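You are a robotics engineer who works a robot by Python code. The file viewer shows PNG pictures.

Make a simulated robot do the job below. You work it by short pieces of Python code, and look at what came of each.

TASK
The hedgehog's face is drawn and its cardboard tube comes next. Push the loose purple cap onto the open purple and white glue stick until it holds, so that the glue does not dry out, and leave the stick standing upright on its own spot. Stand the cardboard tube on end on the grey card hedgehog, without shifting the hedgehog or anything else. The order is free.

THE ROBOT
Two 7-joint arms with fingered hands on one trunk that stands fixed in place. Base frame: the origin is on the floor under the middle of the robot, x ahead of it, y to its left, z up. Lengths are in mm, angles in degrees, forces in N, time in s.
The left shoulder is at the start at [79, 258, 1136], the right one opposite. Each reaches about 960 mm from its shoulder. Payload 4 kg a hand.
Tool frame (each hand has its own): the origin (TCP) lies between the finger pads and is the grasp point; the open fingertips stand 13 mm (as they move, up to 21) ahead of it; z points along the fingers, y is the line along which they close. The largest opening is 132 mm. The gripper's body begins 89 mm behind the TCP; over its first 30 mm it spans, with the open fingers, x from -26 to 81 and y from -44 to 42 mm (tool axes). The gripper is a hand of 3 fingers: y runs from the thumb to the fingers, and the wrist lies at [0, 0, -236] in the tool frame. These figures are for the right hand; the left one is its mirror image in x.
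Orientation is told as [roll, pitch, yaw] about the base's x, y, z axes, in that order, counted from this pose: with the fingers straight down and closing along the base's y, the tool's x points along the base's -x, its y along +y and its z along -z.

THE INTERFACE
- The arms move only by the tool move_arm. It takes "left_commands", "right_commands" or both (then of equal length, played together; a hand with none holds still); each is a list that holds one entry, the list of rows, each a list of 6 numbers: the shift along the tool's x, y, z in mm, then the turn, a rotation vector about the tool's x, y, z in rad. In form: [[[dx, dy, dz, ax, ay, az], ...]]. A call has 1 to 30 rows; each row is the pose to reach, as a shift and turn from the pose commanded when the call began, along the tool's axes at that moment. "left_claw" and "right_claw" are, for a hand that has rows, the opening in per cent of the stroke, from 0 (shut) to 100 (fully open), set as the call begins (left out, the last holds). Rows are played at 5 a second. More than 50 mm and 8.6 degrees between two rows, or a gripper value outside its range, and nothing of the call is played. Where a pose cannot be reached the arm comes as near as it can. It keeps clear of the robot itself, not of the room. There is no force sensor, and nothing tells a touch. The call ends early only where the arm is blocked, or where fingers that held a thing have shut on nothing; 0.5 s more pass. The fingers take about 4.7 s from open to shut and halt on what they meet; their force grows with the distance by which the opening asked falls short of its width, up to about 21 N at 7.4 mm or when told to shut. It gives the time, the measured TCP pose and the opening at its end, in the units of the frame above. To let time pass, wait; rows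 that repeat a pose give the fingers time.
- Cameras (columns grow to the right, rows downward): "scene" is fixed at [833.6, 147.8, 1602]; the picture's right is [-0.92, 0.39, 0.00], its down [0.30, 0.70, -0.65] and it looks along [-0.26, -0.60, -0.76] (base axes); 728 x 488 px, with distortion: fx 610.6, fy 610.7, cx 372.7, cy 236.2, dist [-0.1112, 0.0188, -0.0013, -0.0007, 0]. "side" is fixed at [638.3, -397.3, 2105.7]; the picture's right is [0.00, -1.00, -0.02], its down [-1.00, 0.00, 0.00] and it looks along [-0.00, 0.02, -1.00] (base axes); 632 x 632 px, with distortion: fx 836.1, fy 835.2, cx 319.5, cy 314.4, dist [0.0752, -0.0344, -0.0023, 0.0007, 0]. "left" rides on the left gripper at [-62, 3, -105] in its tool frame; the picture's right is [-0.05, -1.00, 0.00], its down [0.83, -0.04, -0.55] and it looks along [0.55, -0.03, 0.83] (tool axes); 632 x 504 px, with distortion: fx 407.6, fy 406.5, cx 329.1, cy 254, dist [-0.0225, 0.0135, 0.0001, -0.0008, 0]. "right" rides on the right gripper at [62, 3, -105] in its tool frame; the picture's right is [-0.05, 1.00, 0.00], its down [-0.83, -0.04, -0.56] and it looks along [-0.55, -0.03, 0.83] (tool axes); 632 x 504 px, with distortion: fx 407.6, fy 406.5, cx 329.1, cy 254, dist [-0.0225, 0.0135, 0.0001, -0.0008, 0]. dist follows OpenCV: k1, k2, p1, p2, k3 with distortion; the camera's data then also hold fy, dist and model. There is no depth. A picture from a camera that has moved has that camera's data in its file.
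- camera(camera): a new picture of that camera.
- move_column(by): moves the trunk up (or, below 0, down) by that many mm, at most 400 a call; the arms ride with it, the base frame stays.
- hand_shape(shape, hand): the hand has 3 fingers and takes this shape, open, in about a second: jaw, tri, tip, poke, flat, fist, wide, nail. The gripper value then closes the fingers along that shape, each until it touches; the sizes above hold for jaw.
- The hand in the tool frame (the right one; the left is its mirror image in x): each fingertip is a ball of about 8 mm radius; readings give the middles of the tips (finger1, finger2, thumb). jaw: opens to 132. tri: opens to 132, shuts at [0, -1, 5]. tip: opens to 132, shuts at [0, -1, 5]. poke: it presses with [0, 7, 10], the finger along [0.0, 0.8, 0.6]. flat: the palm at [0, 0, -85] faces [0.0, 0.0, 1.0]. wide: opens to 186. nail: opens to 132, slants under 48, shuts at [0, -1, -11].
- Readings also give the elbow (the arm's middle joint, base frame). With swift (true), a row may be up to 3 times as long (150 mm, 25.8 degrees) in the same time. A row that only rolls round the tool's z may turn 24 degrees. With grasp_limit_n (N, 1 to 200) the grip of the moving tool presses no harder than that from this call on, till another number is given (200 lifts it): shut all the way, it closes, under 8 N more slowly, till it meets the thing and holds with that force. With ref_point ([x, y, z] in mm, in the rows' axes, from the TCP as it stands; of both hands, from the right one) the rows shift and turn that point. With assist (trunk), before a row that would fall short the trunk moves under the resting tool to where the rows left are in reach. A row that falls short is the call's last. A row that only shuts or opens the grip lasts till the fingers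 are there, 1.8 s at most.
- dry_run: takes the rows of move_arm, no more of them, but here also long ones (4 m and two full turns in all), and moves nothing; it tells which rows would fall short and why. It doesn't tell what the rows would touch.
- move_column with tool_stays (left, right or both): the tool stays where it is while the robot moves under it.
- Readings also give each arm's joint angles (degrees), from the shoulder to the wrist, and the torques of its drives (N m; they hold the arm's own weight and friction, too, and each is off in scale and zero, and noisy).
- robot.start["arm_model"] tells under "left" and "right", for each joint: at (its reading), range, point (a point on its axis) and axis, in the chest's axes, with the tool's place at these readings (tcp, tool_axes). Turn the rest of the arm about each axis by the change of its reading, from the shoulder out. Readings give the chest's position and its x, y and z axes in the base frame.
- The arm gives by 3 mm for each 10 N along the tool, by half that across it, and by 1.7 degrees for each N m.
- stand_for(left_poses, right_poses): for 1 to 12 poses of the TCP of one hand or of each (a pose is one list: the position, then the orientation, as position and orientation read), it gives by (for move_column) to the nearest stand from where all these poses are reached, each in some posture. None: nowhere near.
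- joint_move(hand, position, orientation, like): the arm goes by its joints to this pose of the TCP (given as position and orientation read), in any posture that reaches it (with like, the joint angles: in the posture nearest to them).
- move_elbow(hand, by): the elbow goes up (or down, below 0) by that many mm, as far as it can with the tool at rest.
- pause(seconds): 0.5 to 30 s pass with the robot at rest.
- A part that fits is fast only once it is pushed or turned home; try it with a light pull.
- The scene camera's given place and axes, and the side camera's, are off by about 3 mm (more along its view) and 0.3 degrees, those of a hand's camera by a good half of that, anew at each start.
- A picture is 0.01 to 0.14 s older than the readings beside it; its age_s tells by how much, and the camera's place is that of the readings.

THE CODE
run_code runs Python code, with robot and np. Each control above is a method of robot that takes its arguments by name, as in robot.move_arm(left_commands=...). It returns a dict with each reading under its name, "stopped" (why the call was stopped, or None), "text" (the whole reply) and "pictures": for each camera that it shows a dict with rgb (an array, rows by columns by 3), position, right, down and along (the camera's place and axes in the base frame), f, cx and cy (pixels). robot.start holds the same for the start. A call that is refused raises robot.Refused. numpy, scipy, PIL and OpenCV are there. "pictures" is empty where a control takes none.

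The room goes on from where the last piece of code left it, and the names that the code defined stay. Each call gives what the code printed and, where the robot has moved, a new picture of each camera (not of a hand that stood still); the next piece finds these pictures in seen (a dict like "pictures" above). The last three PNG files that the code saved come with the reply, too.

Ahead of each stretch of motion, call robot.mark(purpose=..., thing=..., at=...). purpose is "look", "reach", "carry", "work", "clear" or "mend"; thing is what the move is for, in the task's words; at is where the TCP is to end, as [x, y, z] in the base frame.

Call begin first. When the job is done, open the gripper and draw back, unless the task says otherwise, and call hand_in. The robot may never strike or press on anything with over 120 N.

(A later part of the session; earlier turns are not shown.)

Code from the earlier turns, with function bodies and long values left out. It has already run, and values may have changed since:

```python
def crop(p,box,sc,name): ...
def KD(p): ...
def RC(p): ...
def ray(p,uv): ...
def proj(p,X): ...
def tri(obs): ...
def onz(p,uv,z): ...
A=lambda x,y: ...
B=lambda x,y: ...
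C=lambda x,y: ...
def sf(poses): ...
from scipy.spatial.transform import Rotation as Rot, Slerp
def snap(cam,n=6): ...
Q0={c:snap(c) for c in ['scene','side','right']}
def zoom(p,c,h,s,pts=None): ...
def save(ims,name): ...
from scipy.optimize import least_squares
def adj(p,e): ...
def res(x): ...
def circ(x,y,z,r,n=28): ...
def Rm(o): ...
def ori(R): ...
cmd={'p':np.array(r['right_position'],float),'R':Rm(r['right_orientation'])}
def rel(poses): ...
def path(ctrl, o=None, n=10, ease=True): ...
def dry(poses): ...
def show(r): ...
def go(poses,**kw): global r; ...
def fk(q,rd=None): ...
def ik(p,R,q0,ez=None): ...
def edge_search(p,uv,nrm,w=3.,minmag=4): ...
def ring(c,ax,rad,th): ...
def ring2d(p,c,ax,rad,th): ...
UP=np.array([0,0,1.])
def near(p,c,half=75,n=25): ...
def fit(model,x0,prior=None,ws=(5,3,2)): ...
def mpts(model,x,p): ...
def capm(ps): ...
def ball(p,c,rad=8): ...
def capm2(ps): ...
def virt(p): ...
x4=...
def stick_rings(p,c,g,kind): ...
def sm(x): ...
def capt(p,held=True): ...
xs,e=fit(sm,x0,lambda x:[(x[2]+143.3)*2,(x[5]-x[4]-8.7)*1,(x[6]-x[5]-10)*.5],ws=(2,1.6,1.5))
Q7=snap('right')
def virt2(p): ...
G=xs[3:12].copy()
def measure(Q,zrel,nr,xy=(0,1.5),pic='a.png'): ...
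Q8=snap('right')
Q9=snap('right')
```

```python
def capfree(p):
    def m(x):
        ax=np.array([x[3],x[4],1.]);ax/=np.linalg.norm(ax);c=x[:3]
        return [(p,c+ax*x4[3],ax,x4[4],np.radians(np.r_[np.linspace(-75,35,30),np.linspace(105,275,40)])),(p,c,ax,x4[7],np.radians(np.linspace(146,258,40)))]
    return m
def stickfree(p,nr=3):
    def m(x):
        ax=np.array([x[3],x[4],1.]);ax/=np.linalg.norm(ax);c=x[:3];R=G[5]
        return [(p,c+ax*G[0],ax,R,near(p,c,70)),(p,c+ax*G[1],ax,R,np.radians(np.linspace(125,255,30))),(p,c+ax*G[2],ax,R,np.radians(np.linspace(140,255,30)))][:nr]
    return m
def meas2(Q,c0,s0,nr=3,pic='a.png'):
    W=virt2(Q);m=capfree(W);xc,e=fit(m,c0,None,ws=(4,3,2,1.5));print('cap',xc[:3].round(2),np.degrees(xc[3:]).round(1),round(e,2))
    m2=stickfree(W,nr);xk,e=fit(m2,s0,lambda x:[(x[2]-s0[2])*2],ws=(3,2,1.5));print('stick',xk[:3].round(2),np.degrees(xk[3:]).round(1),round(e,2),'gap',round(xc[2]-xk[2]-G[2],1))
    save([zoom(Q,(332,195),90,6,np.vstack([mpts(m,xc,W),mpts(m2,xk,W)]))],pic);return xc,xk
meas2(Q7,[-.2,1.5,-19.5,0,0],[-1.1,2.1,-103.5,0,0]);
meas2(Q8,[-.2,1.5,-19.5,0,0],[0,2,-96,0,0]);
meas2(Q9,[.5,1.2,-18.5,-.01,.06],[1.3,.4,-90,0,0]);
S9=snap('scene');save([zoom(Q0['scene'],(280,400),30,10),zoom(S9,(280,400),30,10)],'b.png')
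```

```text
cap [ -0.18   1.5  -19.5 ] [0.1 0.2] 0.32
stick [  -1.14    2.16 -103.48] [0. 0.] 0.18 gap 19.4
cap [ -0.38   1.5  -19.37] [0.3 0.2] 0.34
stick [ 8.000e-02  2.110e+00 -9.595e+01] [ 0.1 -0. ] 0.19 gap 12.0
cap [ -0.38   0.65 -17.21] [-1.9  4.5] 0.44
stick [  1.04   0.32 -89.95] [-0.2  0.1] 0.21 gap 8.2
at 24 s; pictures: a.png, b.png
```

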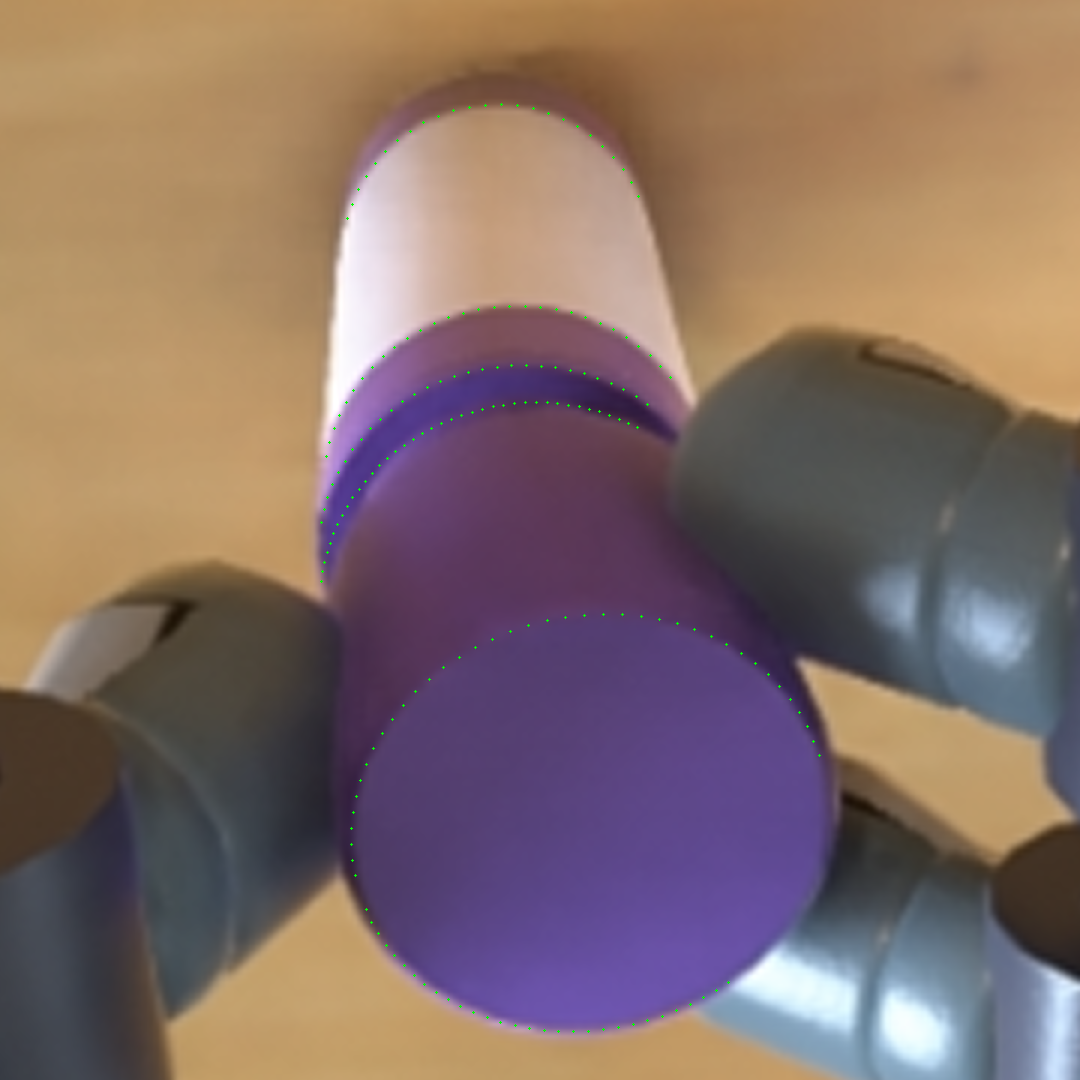

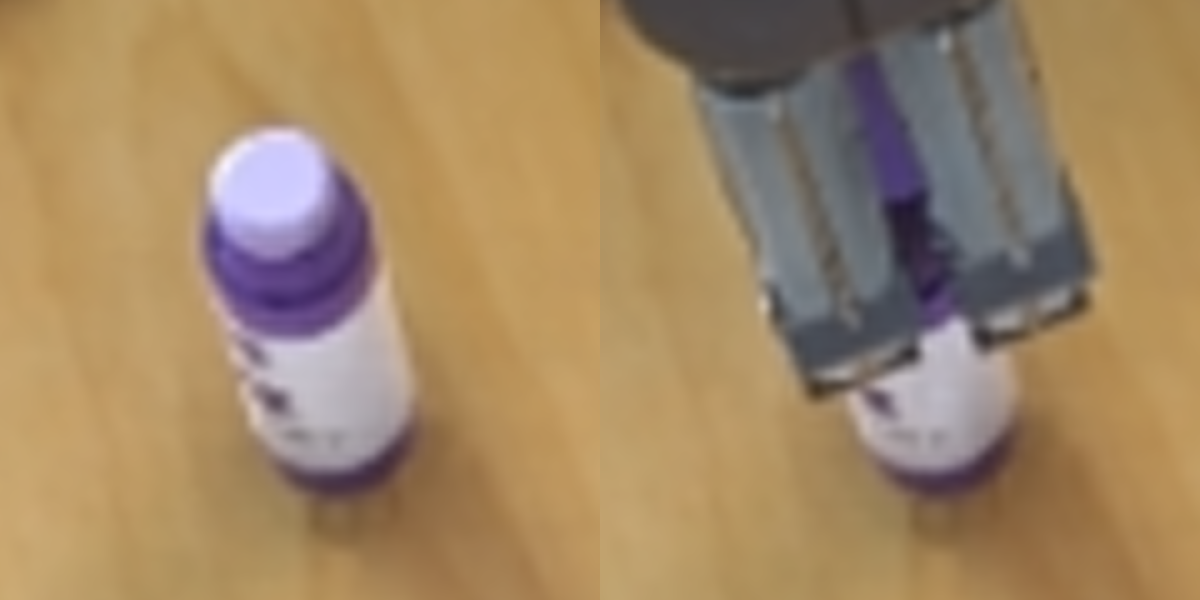

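```python
def about(pivot,drot,shift,n):
    out=[]
    for s in np.linspace(0,1,n+1)[1:]:
        D=Rot.from_rotvec(np.radians(drot)*s).as_matrix();pv=np.array(pivot,float)
        out.append((cmd['p']+pv-D@pv+np.array(shift)*s,D@cmd['R']))
    return out
pp=about([0,.7,-17.5],[3.6,1.5,0],[.8,-.4,0],5)
robot.mark(purpose="work",thing="purple cap",at=pp[-1][0].round(1).tolist())
go(pp)
Q10=snap('right')
meas2(Q10,[-.6,1.9,-17.5,0,.015],[0,2,-89,0,0]);
save([zoom(Q10,(332,195),80,6)],'b.png')
```

```text
t 24.8 stopped None cmd [ 800.7 -273.3  819.9] [5.6 2.4 0.1]
   right_position [799.5, -272.4, 828.2]
   right_orientation [5.8, 2.2, 0.0]
   right_gripper_width 18.2
   right_fingertips [[11.5, 16.9, 4.9], [-11.5, 12.9, 4.7], [-0.3, -15.5, 1.6]]
   right_joint angles [119.5, 31.6, -75.2, 45.7, -93.6, 103.9, 104.8]
   right_joint torques [16.57, -0.32, 3.91, 2.02, -0.44, -0.44, 0.03]
   right_elbow [461.1, -410.4, 978.7]
   chest position [124.1, -1.5, 972.6]
cap [ -1.27   2.04 -17.  ] [1. 1.] 0.48
stick [ -1.28   1.5  -89.  ] [ 0.5 -0.1] 0.17 gap 7.5
at 25 s; pictures: scene, right, side, a.png, b.png
```

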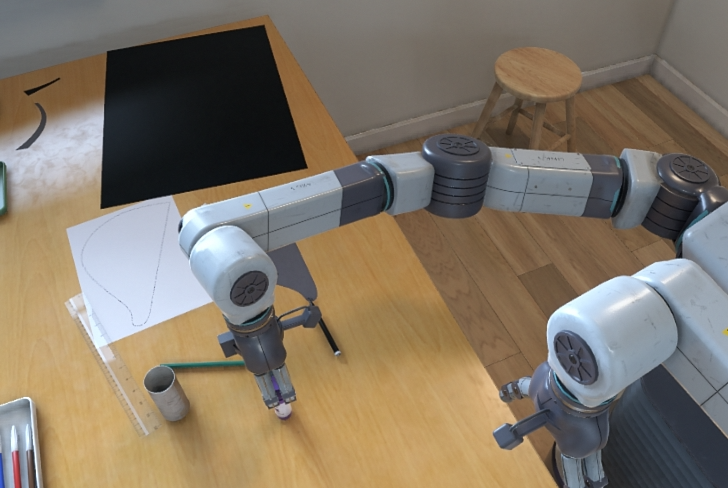

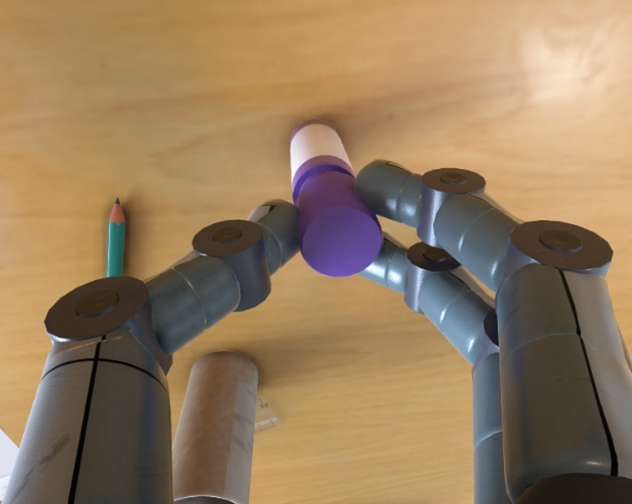

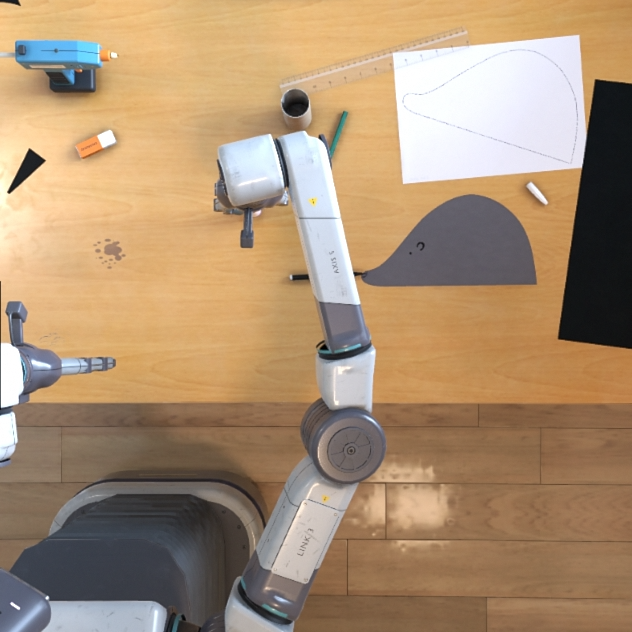

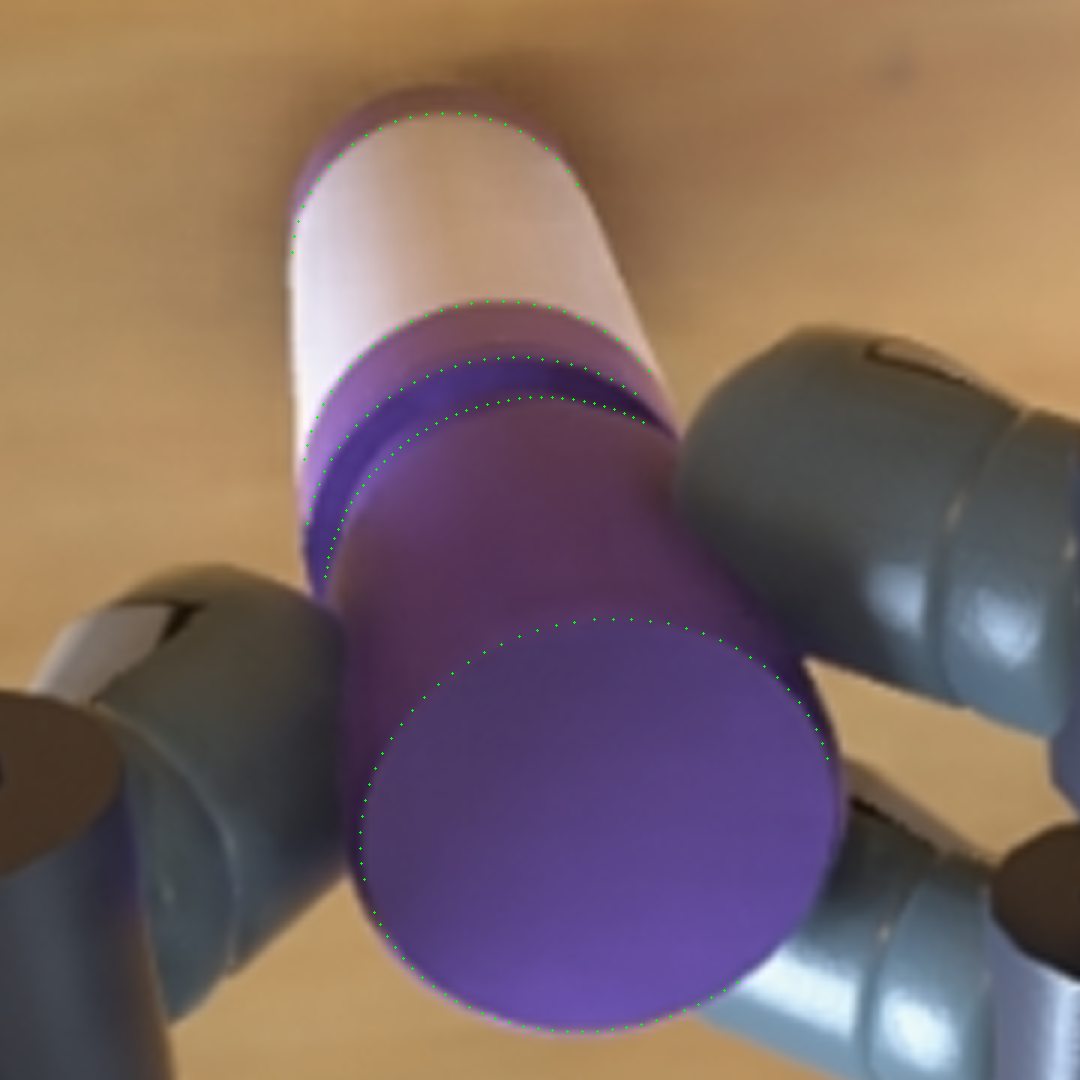

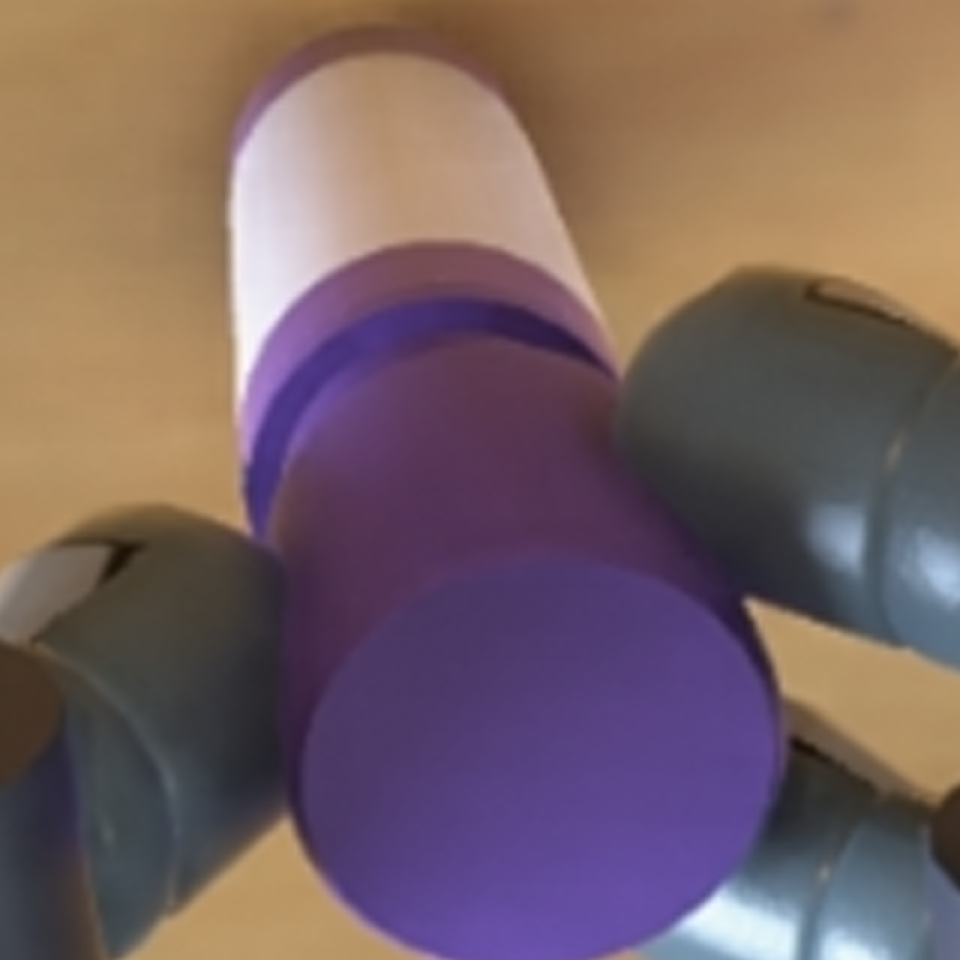

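```python
def enh(p,c,h,s,lo_=30,hi_=170,pts=None):
    q=dict(p);q['rgb']=np.clip((p['f32']-lo_)*255/(hi_-lo_),0,255).astype(np.uint8);return zoom(q,c,h,s,pts)
Q10=snap('right',12)
save([enh(Q8,(328,190),42,9),enh(Q10,(328,190),42,9)],'a.png')
W=virt2(Q10)
m2=stickfree(W);
for zz in [-88,-89,-90,-91]:
    xk,e=fit(m2,[-1.3,1.5,zz,0,0],lambda x:[(x[2]-zz)*100],ws=(2,1.5));print(xk[:3].round(2),np.degrees(xk[3:]).round(2),e)
print(Q10['position']-W['position'])
S10=snap('scene',12);save([zoom(S9,(280,400),30,10),zoom(S10,(280,400),30,10)],'b.png')
```

```text
[ -1.5    1.48 -88.  ] [ 0.45 -0.1 ] 0.17288744913768428
[ -1.29   1.51 -89.  ] [ 0.55 -0.08] 0.1637548263961363
[ -1.03   1.51 -90.  ] [0.52 0.  ] 0.16016902930263494
[ -0.71   1.5  -91.  ] [0.2  0.18] 0.4343463054456289
[ 801.96219611 -270.8198906   827.46264755]
at 25 s; pictures: a.png, b.png
```

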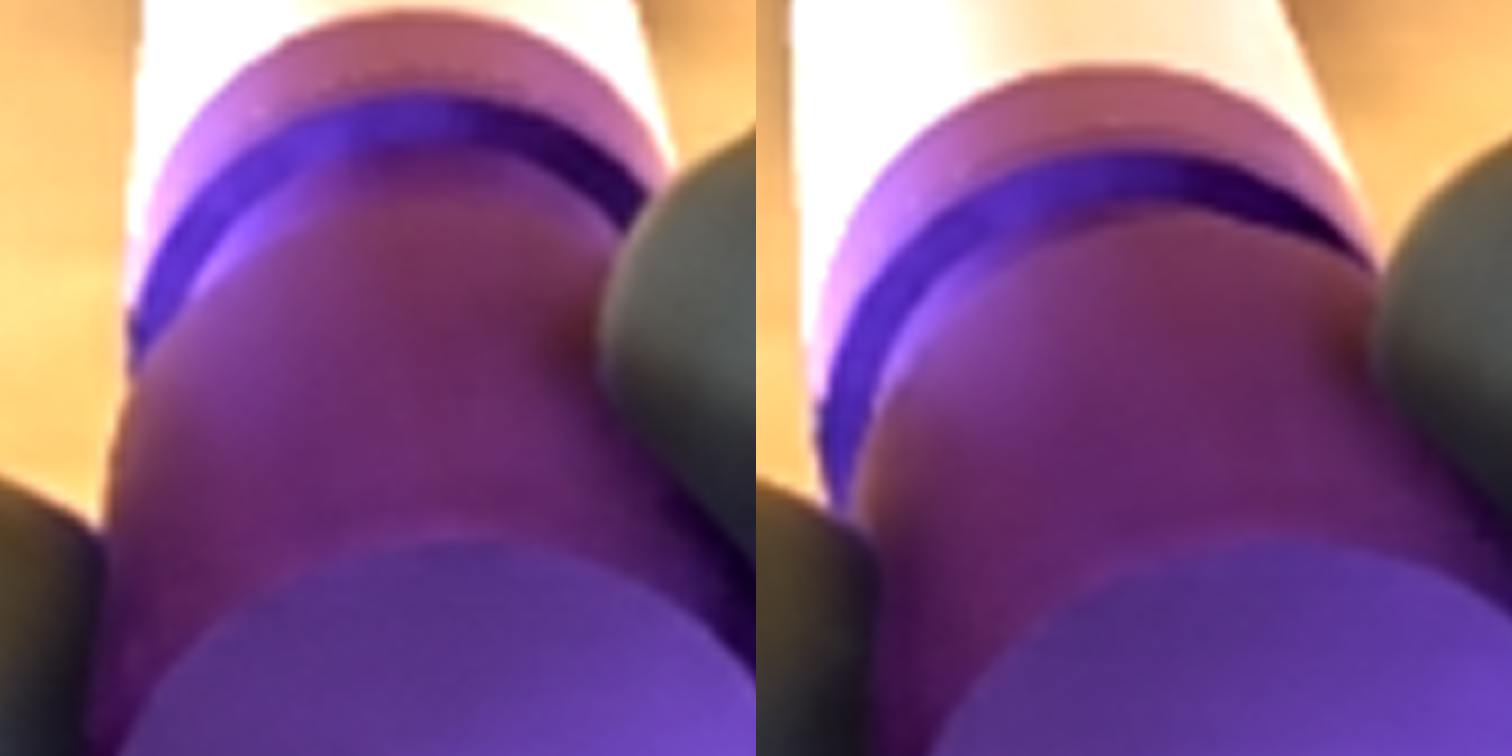

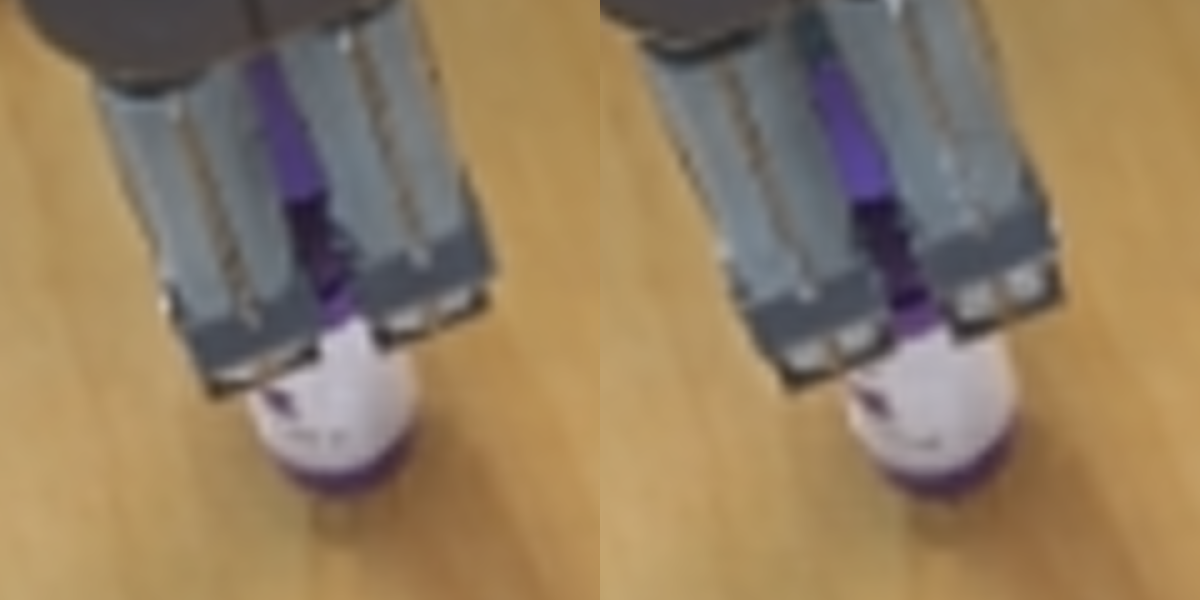

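```python
def unz(pts,c,h,s,off=0):
    x0,y0=int(c[0]-h),int(c[1]-h);return np.array([[(u-off-(s-1)/2)/s+x0,(v-(s-1)/2)/s+y0] for u,v in pts])
def rimfit(Q,uv,z):
    W=virt2(Q);P=np.array([(lambda o,d:o+d*(z-o[2])/d[2])(*ray(W,u)) for u in uv])
    s=least_squares(lambda c:np.linalg.norm(P[:,:2]-c,axis=1)-11.57,[0,1.]);return s.x.round(2),s.fun.round(2)
print(rimfit(Q10,unz([(860,485),(880,410),(920,345),(970,295),(1040,247),(1100,220),(1170,208),(1240,218),(1300,238),(1360,265)],(328,190),42,9,756),-17.3))
print(rimfit(Q8,unz([(108,480),(135,370),(200,305),(260,255),(330,215),(400,195),(470,195),(540,213),(600,240)],(328,190),42,9),-19.45))
# top face alone, free depth
for Q,c0 in [(Q7,[-.1,1.6,6.8]),(Q8,[-.1,1.6,6.8]),(Q9,[-1.2,2.7,9]),(Q10,[-.8,2.5,9.3])]:
    W=virt2(Q);m=lambda x:[(W,x[:3],UP,x4[4],np.radians(np.r_[np.linspace(-75,35,30),np.linspace(105,275,40)]))]
    print(fit(m,c0,None,ws=(3,2,1.5)))
```

```text
(array([-0.89,  2.56]), array([ 0.07,  0.02, -0.08, -0.15, -0.05,  0.14,  0.2 , -0.01, -0.14,
       -0.01]))
(array([-0.39,  1.83]), array([ 0.35,  0.27, -0.38, -0.35, -0.08,  0.14,  0.17,  0.09,  0.12]))
(array([-0.17484248,  1.60023706,  6.86923572]), np.float64(0.24658065377252844))
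(array([-0.10026207,  1.60630968,  6.76910781]), np.float64(0.2343477860828558))
(array([-2.06932928,  2.77834253, 10.59509434]), np.float64(0.530518102586186))
(array([-0.58613722,  2.55541151,  8.87021381]), np.float64(0.32368226112613374))
at 25 s; pictures: none, as the robot has not moved
```

```python
pp=about([0,0,0],[0,0,0],[.1,-1.4,-.5],3)
robot.mark(purpose="work",thing="purple cap",at=pp[-1][0].round(1).tolist())
go(pp)
Q11=snap('right')
meas2(Q11,[-.8,2.5,-17.4,0,0],[-1,2.5,-90,0,0]);
save([enh(Q10,(328,190),42,9),enh(Q11,(328,190),42,9)],'b.png')
```

```text
t 25.7 stopped None cmd [ 800.8 -274.7  819.4] [5.6 2.4 0.1]
   right_position [800.8, -273.7, 828.7]
   right_orientation [5.7, 2.1, 0.0]
   right_gripper_width 18.2
   right_fingertips [[11.5, 16.9, 4.9], [-11.5, 12.9, 4.7], [-0.3, -15.5, 1.6]]
   right_joint angles [119.4, 32.0, -75.2, 46.1, -93.6, 103.9, 104.8]
   right_joint torques [15.7, 0.93, 3.77, 1.6, -0.72, -0.23, 0.08]
   right_elbow [459.2, -413.0, 979.2]
   chest position [124.1, -1.3, 972.7]
cap [ -1.68   2.41 -16.52] [1.1 0.1] 0.44
stick [ -0.17   2.77 -89.97] [ 0.1 -0.8] 0.17 gap 8.9
at 26 s; pictures: scene, side, a.png, b.png
```

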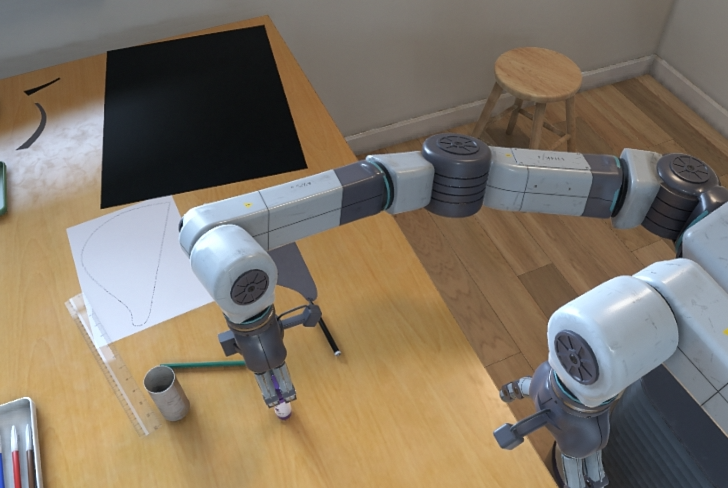

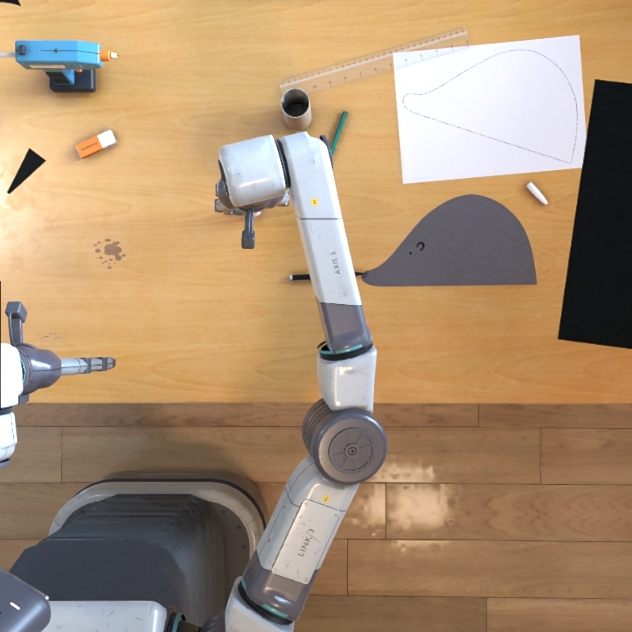

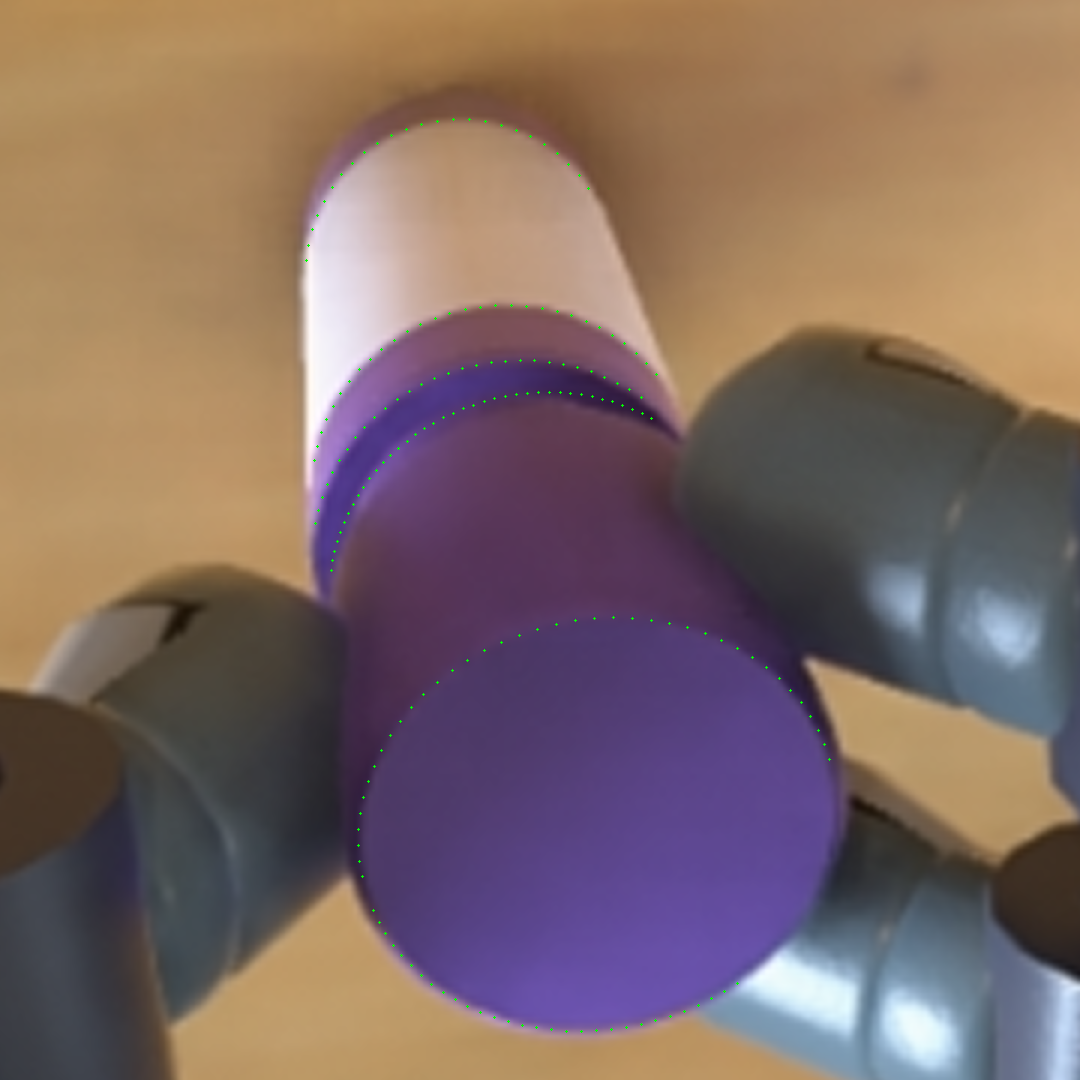

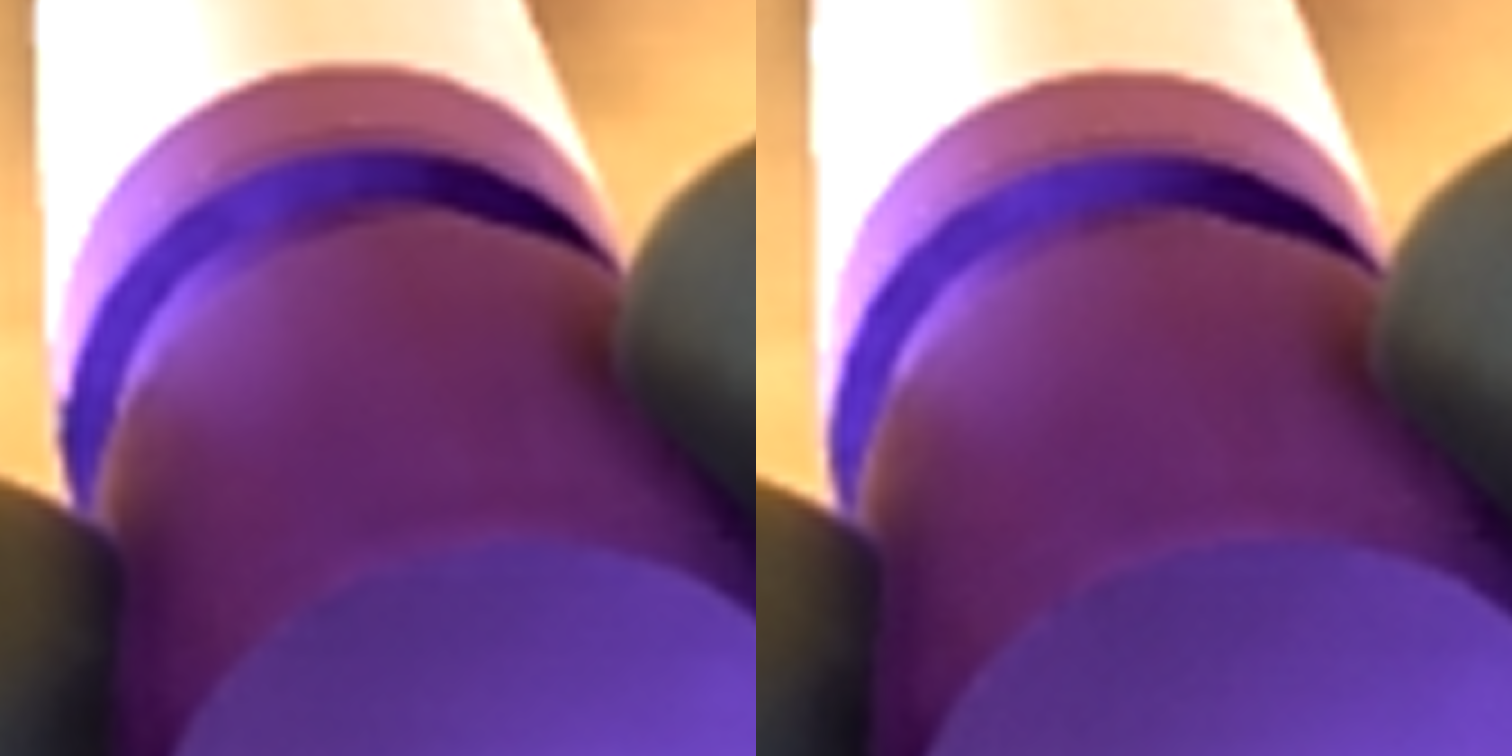

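```python
pp=about([0,0,0],[0,0,0],np.array([800.1,-273.4,833.5])-cmd['p'],5)
robot.mark(purpose="mend",thing="purple cap",at=pp[-1][0].round(1).tolist())
go(pp)
Q12=snap('right')
meas2(Q12,[-.8,2.5,-18.5,0,-.02],[-1,2.7,-95.5,0,0]);
save([enh(Q11,(328,190),42,9),enh(Q12,(328,190),42,9)],'b.png')
S12=snap('scene',8);save([zoom(S10,(280,400),30,10),zoom(S12,(280,400),30,10)],'c.png')
```

```text
t 27.7 stopped None cmd [ 800.1 -273.4  833.5] [5.6 2.4 0.1]
   right_position [799.2, -273.2, 832.0]
   right_orientation [5.7, 2.4, 0.0]
   right_gripper_width 16.1
   right_fingertips [[12.2, 15.7, 5.0], [-11.5, 12.9, 4.7], [-0.3, -16.9, 3.3]]
   right_joint angles [120.0, 31.9, -75.1, 46.2, -93.6, 104.6, 105.3]
   right_joint torques [26.11, 0.44, 8.34, 2.53, 0.84, -0.01, 0.09]
   right_elbow [461.2, -408.2, 981.5]
   chest position [126.8, -1.2, 972.1]
cap [ -2.06   1.88 -18.37] [ 3.  -4.2] 0.42
stick [  0.37   2.44 -95.32] [-0.1  0.3] 0.44 gap 12.4
at 28 s; pictures: scene, right, side, a.png, b.png, c.png
```

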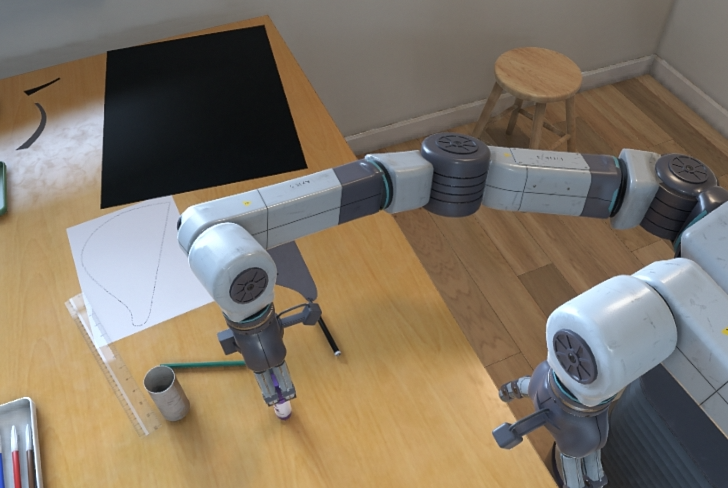

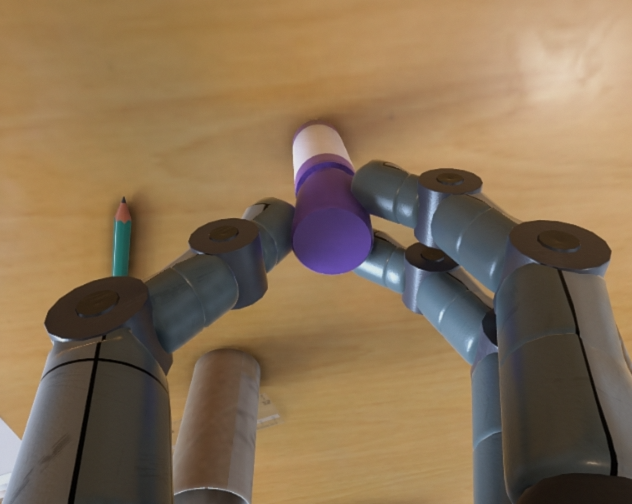

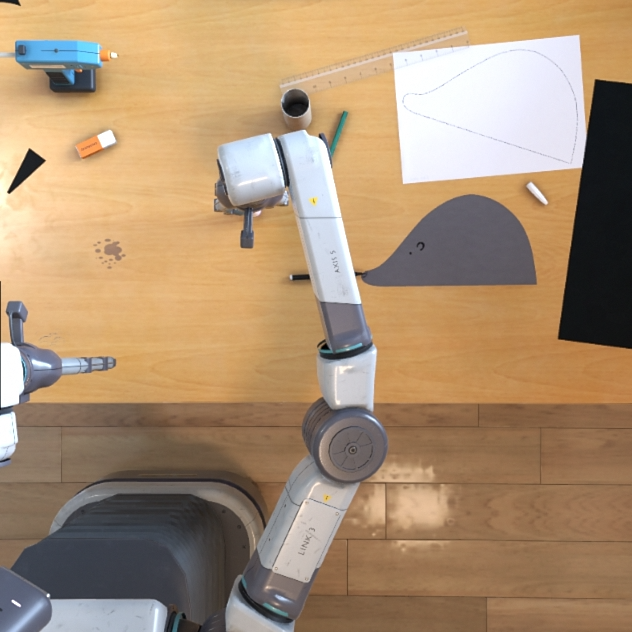

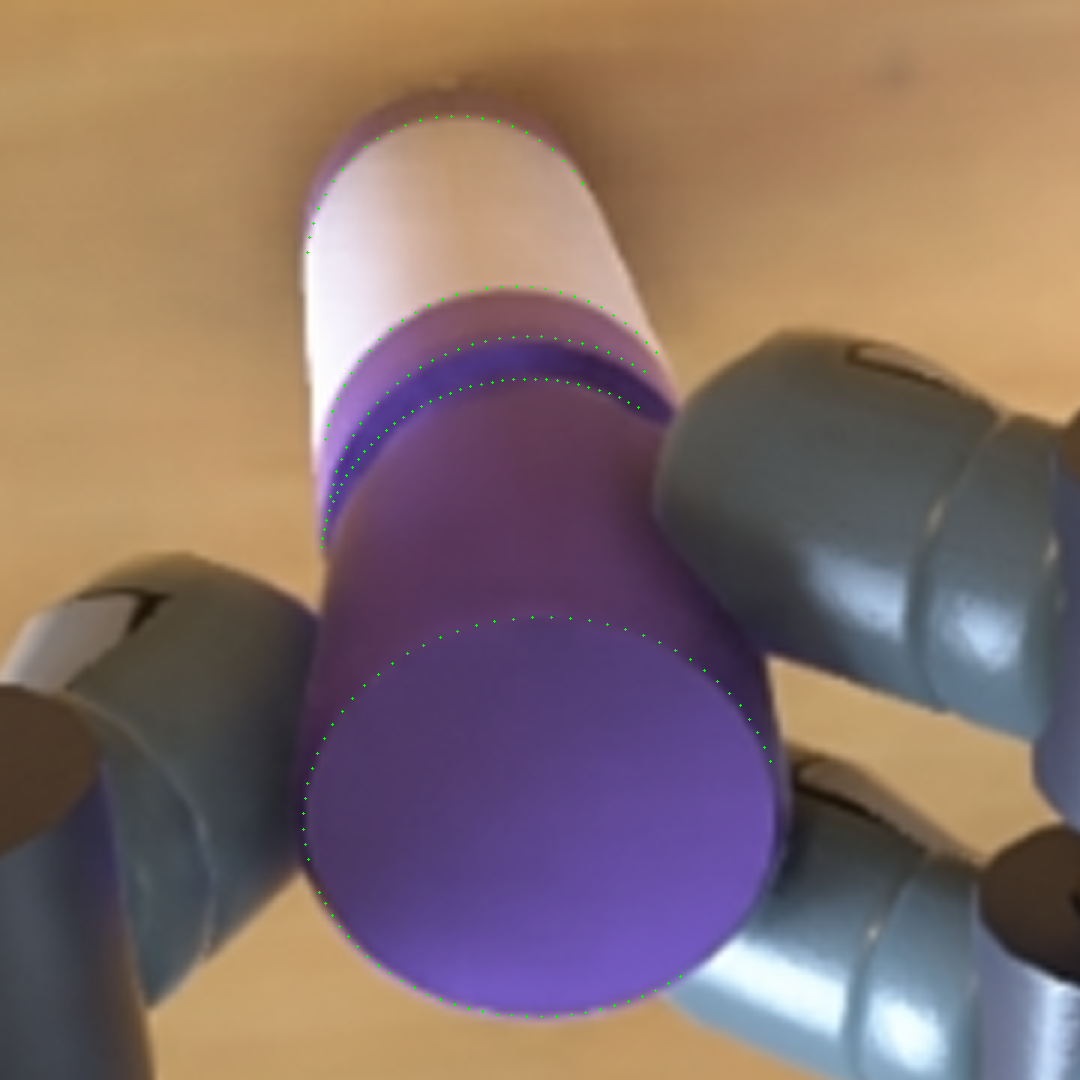

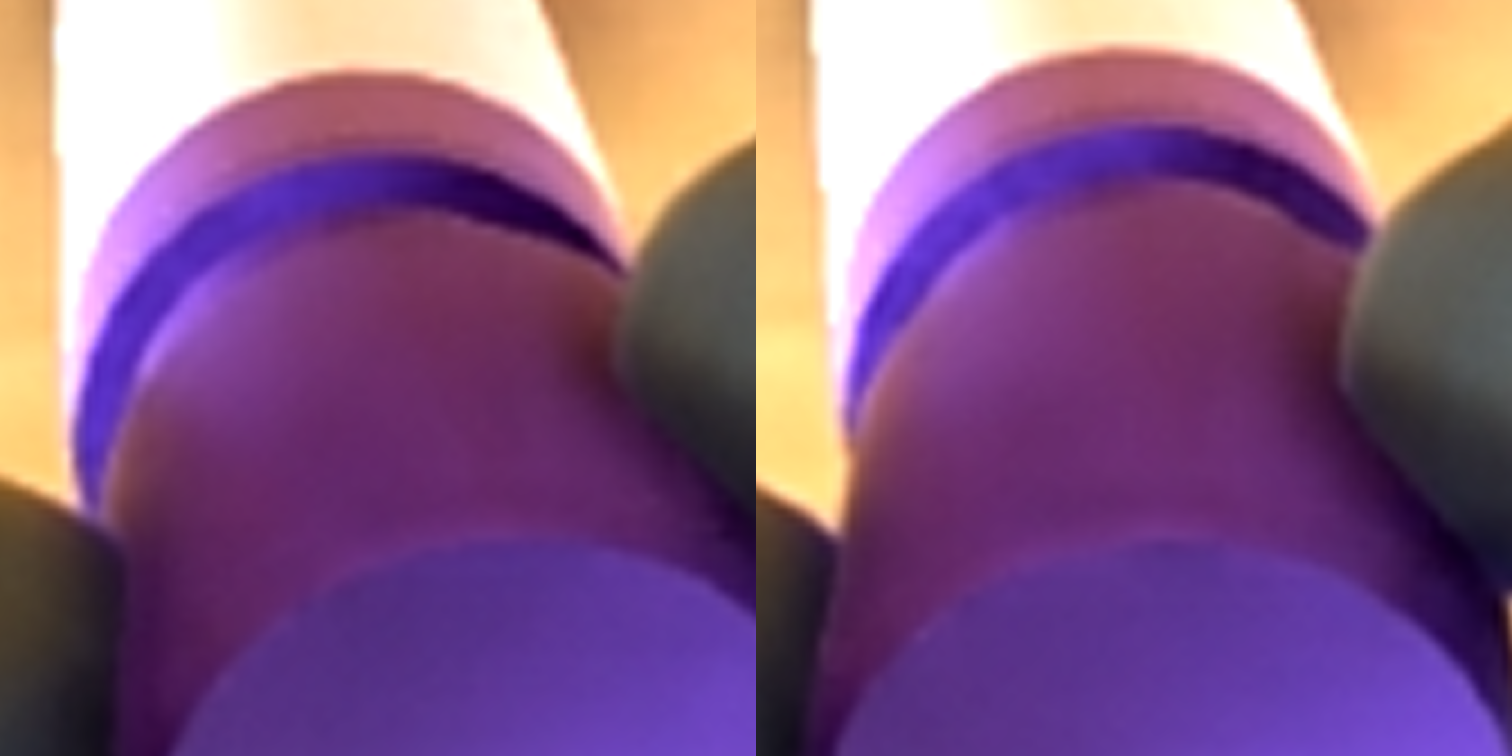

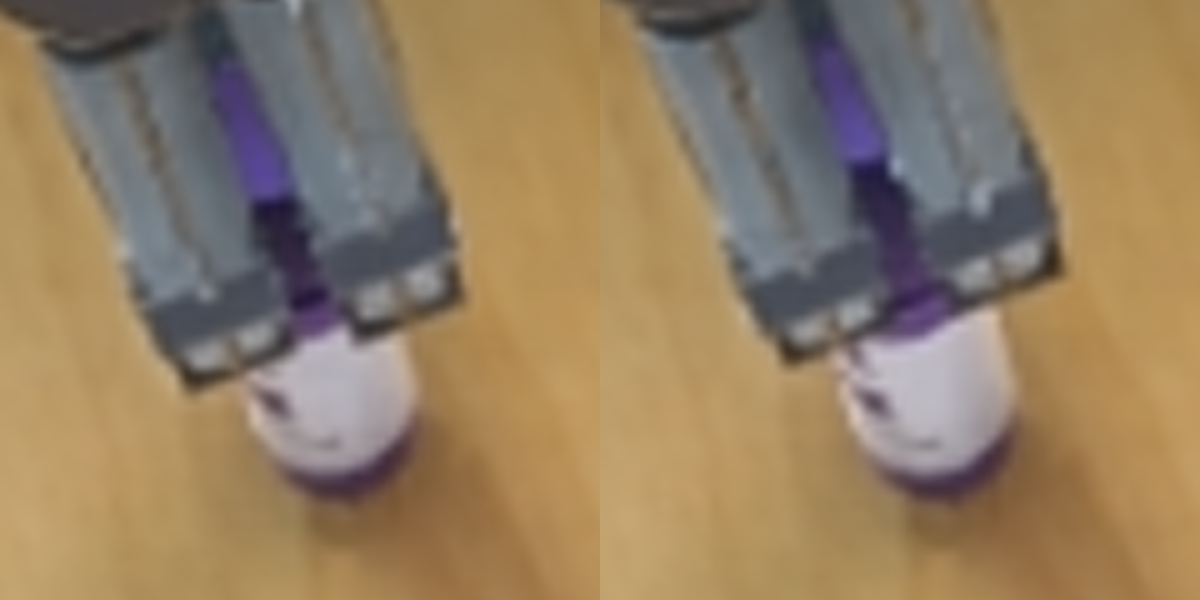

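```python
W=virt2(Q12);print(Q12['position']-W['position'],Rot.from_matrix(W['Rv']).as_euler('xyz',degrees=True))
uv=unz([(850,470),(865,410),(905,335),(960,270),(1020,222),(1080,193),(1140,180),(1200,185),(1260,207)],(328,190),42,9,756)
for z in (-18.5,-19,-19.5):print(z,rimfit(Q12,uv,z))
def topfit(Q,c0,ax):
    W=virt2(Q);m=lambda x:[(W,x[:3],np.array(ax,float),x4[4],np.radians(np.r_[np.linspace(-75,35,30),np.linspace(105,275,40)]))]
    x,e=fit(m,c0,None,ws=(4,3,2,1.5));return x.round(2),round(e,2),(W['Rv'].T@x).round(2)
print(topfit(Q12,[-.5,0,7.5],[.04,-.07,1]),topfit(Q8,[-.1,1.6,6.8],[0,0,1]))
m2=stickfree(W)
for zz in [-93,-94,-95]:
    xk,e=fit(m2,[0,2.4,zz,0,0],lambda x:[(x[2]-zz)*100],ws=(3,2,2,1.5));print(xk[:3].round(2),np.degrees(xk[3:]).round(2),e)
```

```text
[ 801.05763247 -272.62314075  832.3382818 ] [ 5.57301104  2.46209625 -0.13394161]
-18.5 (array([-1.56,  2.37]), array([ 0.14, -0.04, -0.23, -0.18,  0.05,  0.23,  0.28,  0.06, -0.36]))
-19 (array([-1.38,  2.38]), array([ 0.15, -0.04, -0.24, -0.19,  0.05,  0.23,  0.28,  0.06, -0.35]))
-19.5 (array([-1.21,  2.39]), array([ 0.17, -0.03, -0.24, -0.19,  0.04,  0.22,  0.28,  0.07, -0.34]))
(array([-0.12, -0.08,  6.87]), np.float64(0.28), array([-0.41,  0.59,  6.84])) (array([-0.1 ,  1.61,  6.77]), np.float64(0.23), array([-0.2 ,  1.83,  6.71]))
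[ -0.19   2.46 -93.  ] [-0.02 -0.09] 0.15859449860218258
[ 1.00e-02  2.48e+00 -9.40e+01] [ 0.08 -0.07] 0.1635596738960011
[  0.21   2.52 -95.  ] [ 0.19 -0.06] 0.16716829556773985
at 28 s; pictures: none, as the robot has not moved
```

```python
pp=about([-1.2,2.4,-19.4],[-4.5,-2.2,0],[1.0,-.2,0],4)
pp+=[(pp[-1][0]+[0,0,-d],pp[-1][1]) for d in (1,2.5,4,5.5)]
robot.mark(purpose="work",thing="purple cap",at=pp[-1][0].round(1).tolist())
go(pp)
Q13=snap('right')
meas2(Q13,[-.3,1,-19,0,0],[-.3,1,-90,0,0]);
print(topfit(Q13,[-.4,.8,7.5],[0,0,1]),Q13['position']-virt2(Q13)['position'])
save([enh(Q12,(328,190),42,9),enh(Q13,(328,190),42,9)],'b.png')
```

```text
t 29.8 stopped None cmd [ 800.4 -272.1  828.2] [1.1 0.2 0. ]
   right_position [801.8, -270.7, 829.6]
   right_orientation [1.2, 0.3, 0.3]
   right_gripper_width 16.2
   right_fingertips [[11.9, 15.3, 4.5], [-11.5, 12.9, 4.7], [-0.1, -15.4, 4.4]]
   right_joint angles [120.6, 32.2, -76.7, 49.6, -96.4, 103.4, 106.9]
   right_joint torques [22.93, -0.37, 7.07, 2.05, 0.44, 0.05, 0.02]
   right_elbow [456.1, -412.6, 987.1]
   chest position [125.9, -1.2, 972.7]
cap [ -0.35   1.   -18.9 ] [ 0.  -1.3] 0.37
stick [ -0.99   1.82 -89.96] [-0.1  0.7] 0.23 gap 6.5
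(array([-0.22,  0.41,  7.22]), np.float64(0.36), array([-0.25,  0.57,  7.2 ])) [ 801.72568461 -271.04318969  828.63767428]
at 30 s; pictures: scene, right, side, a.png, b.png
```

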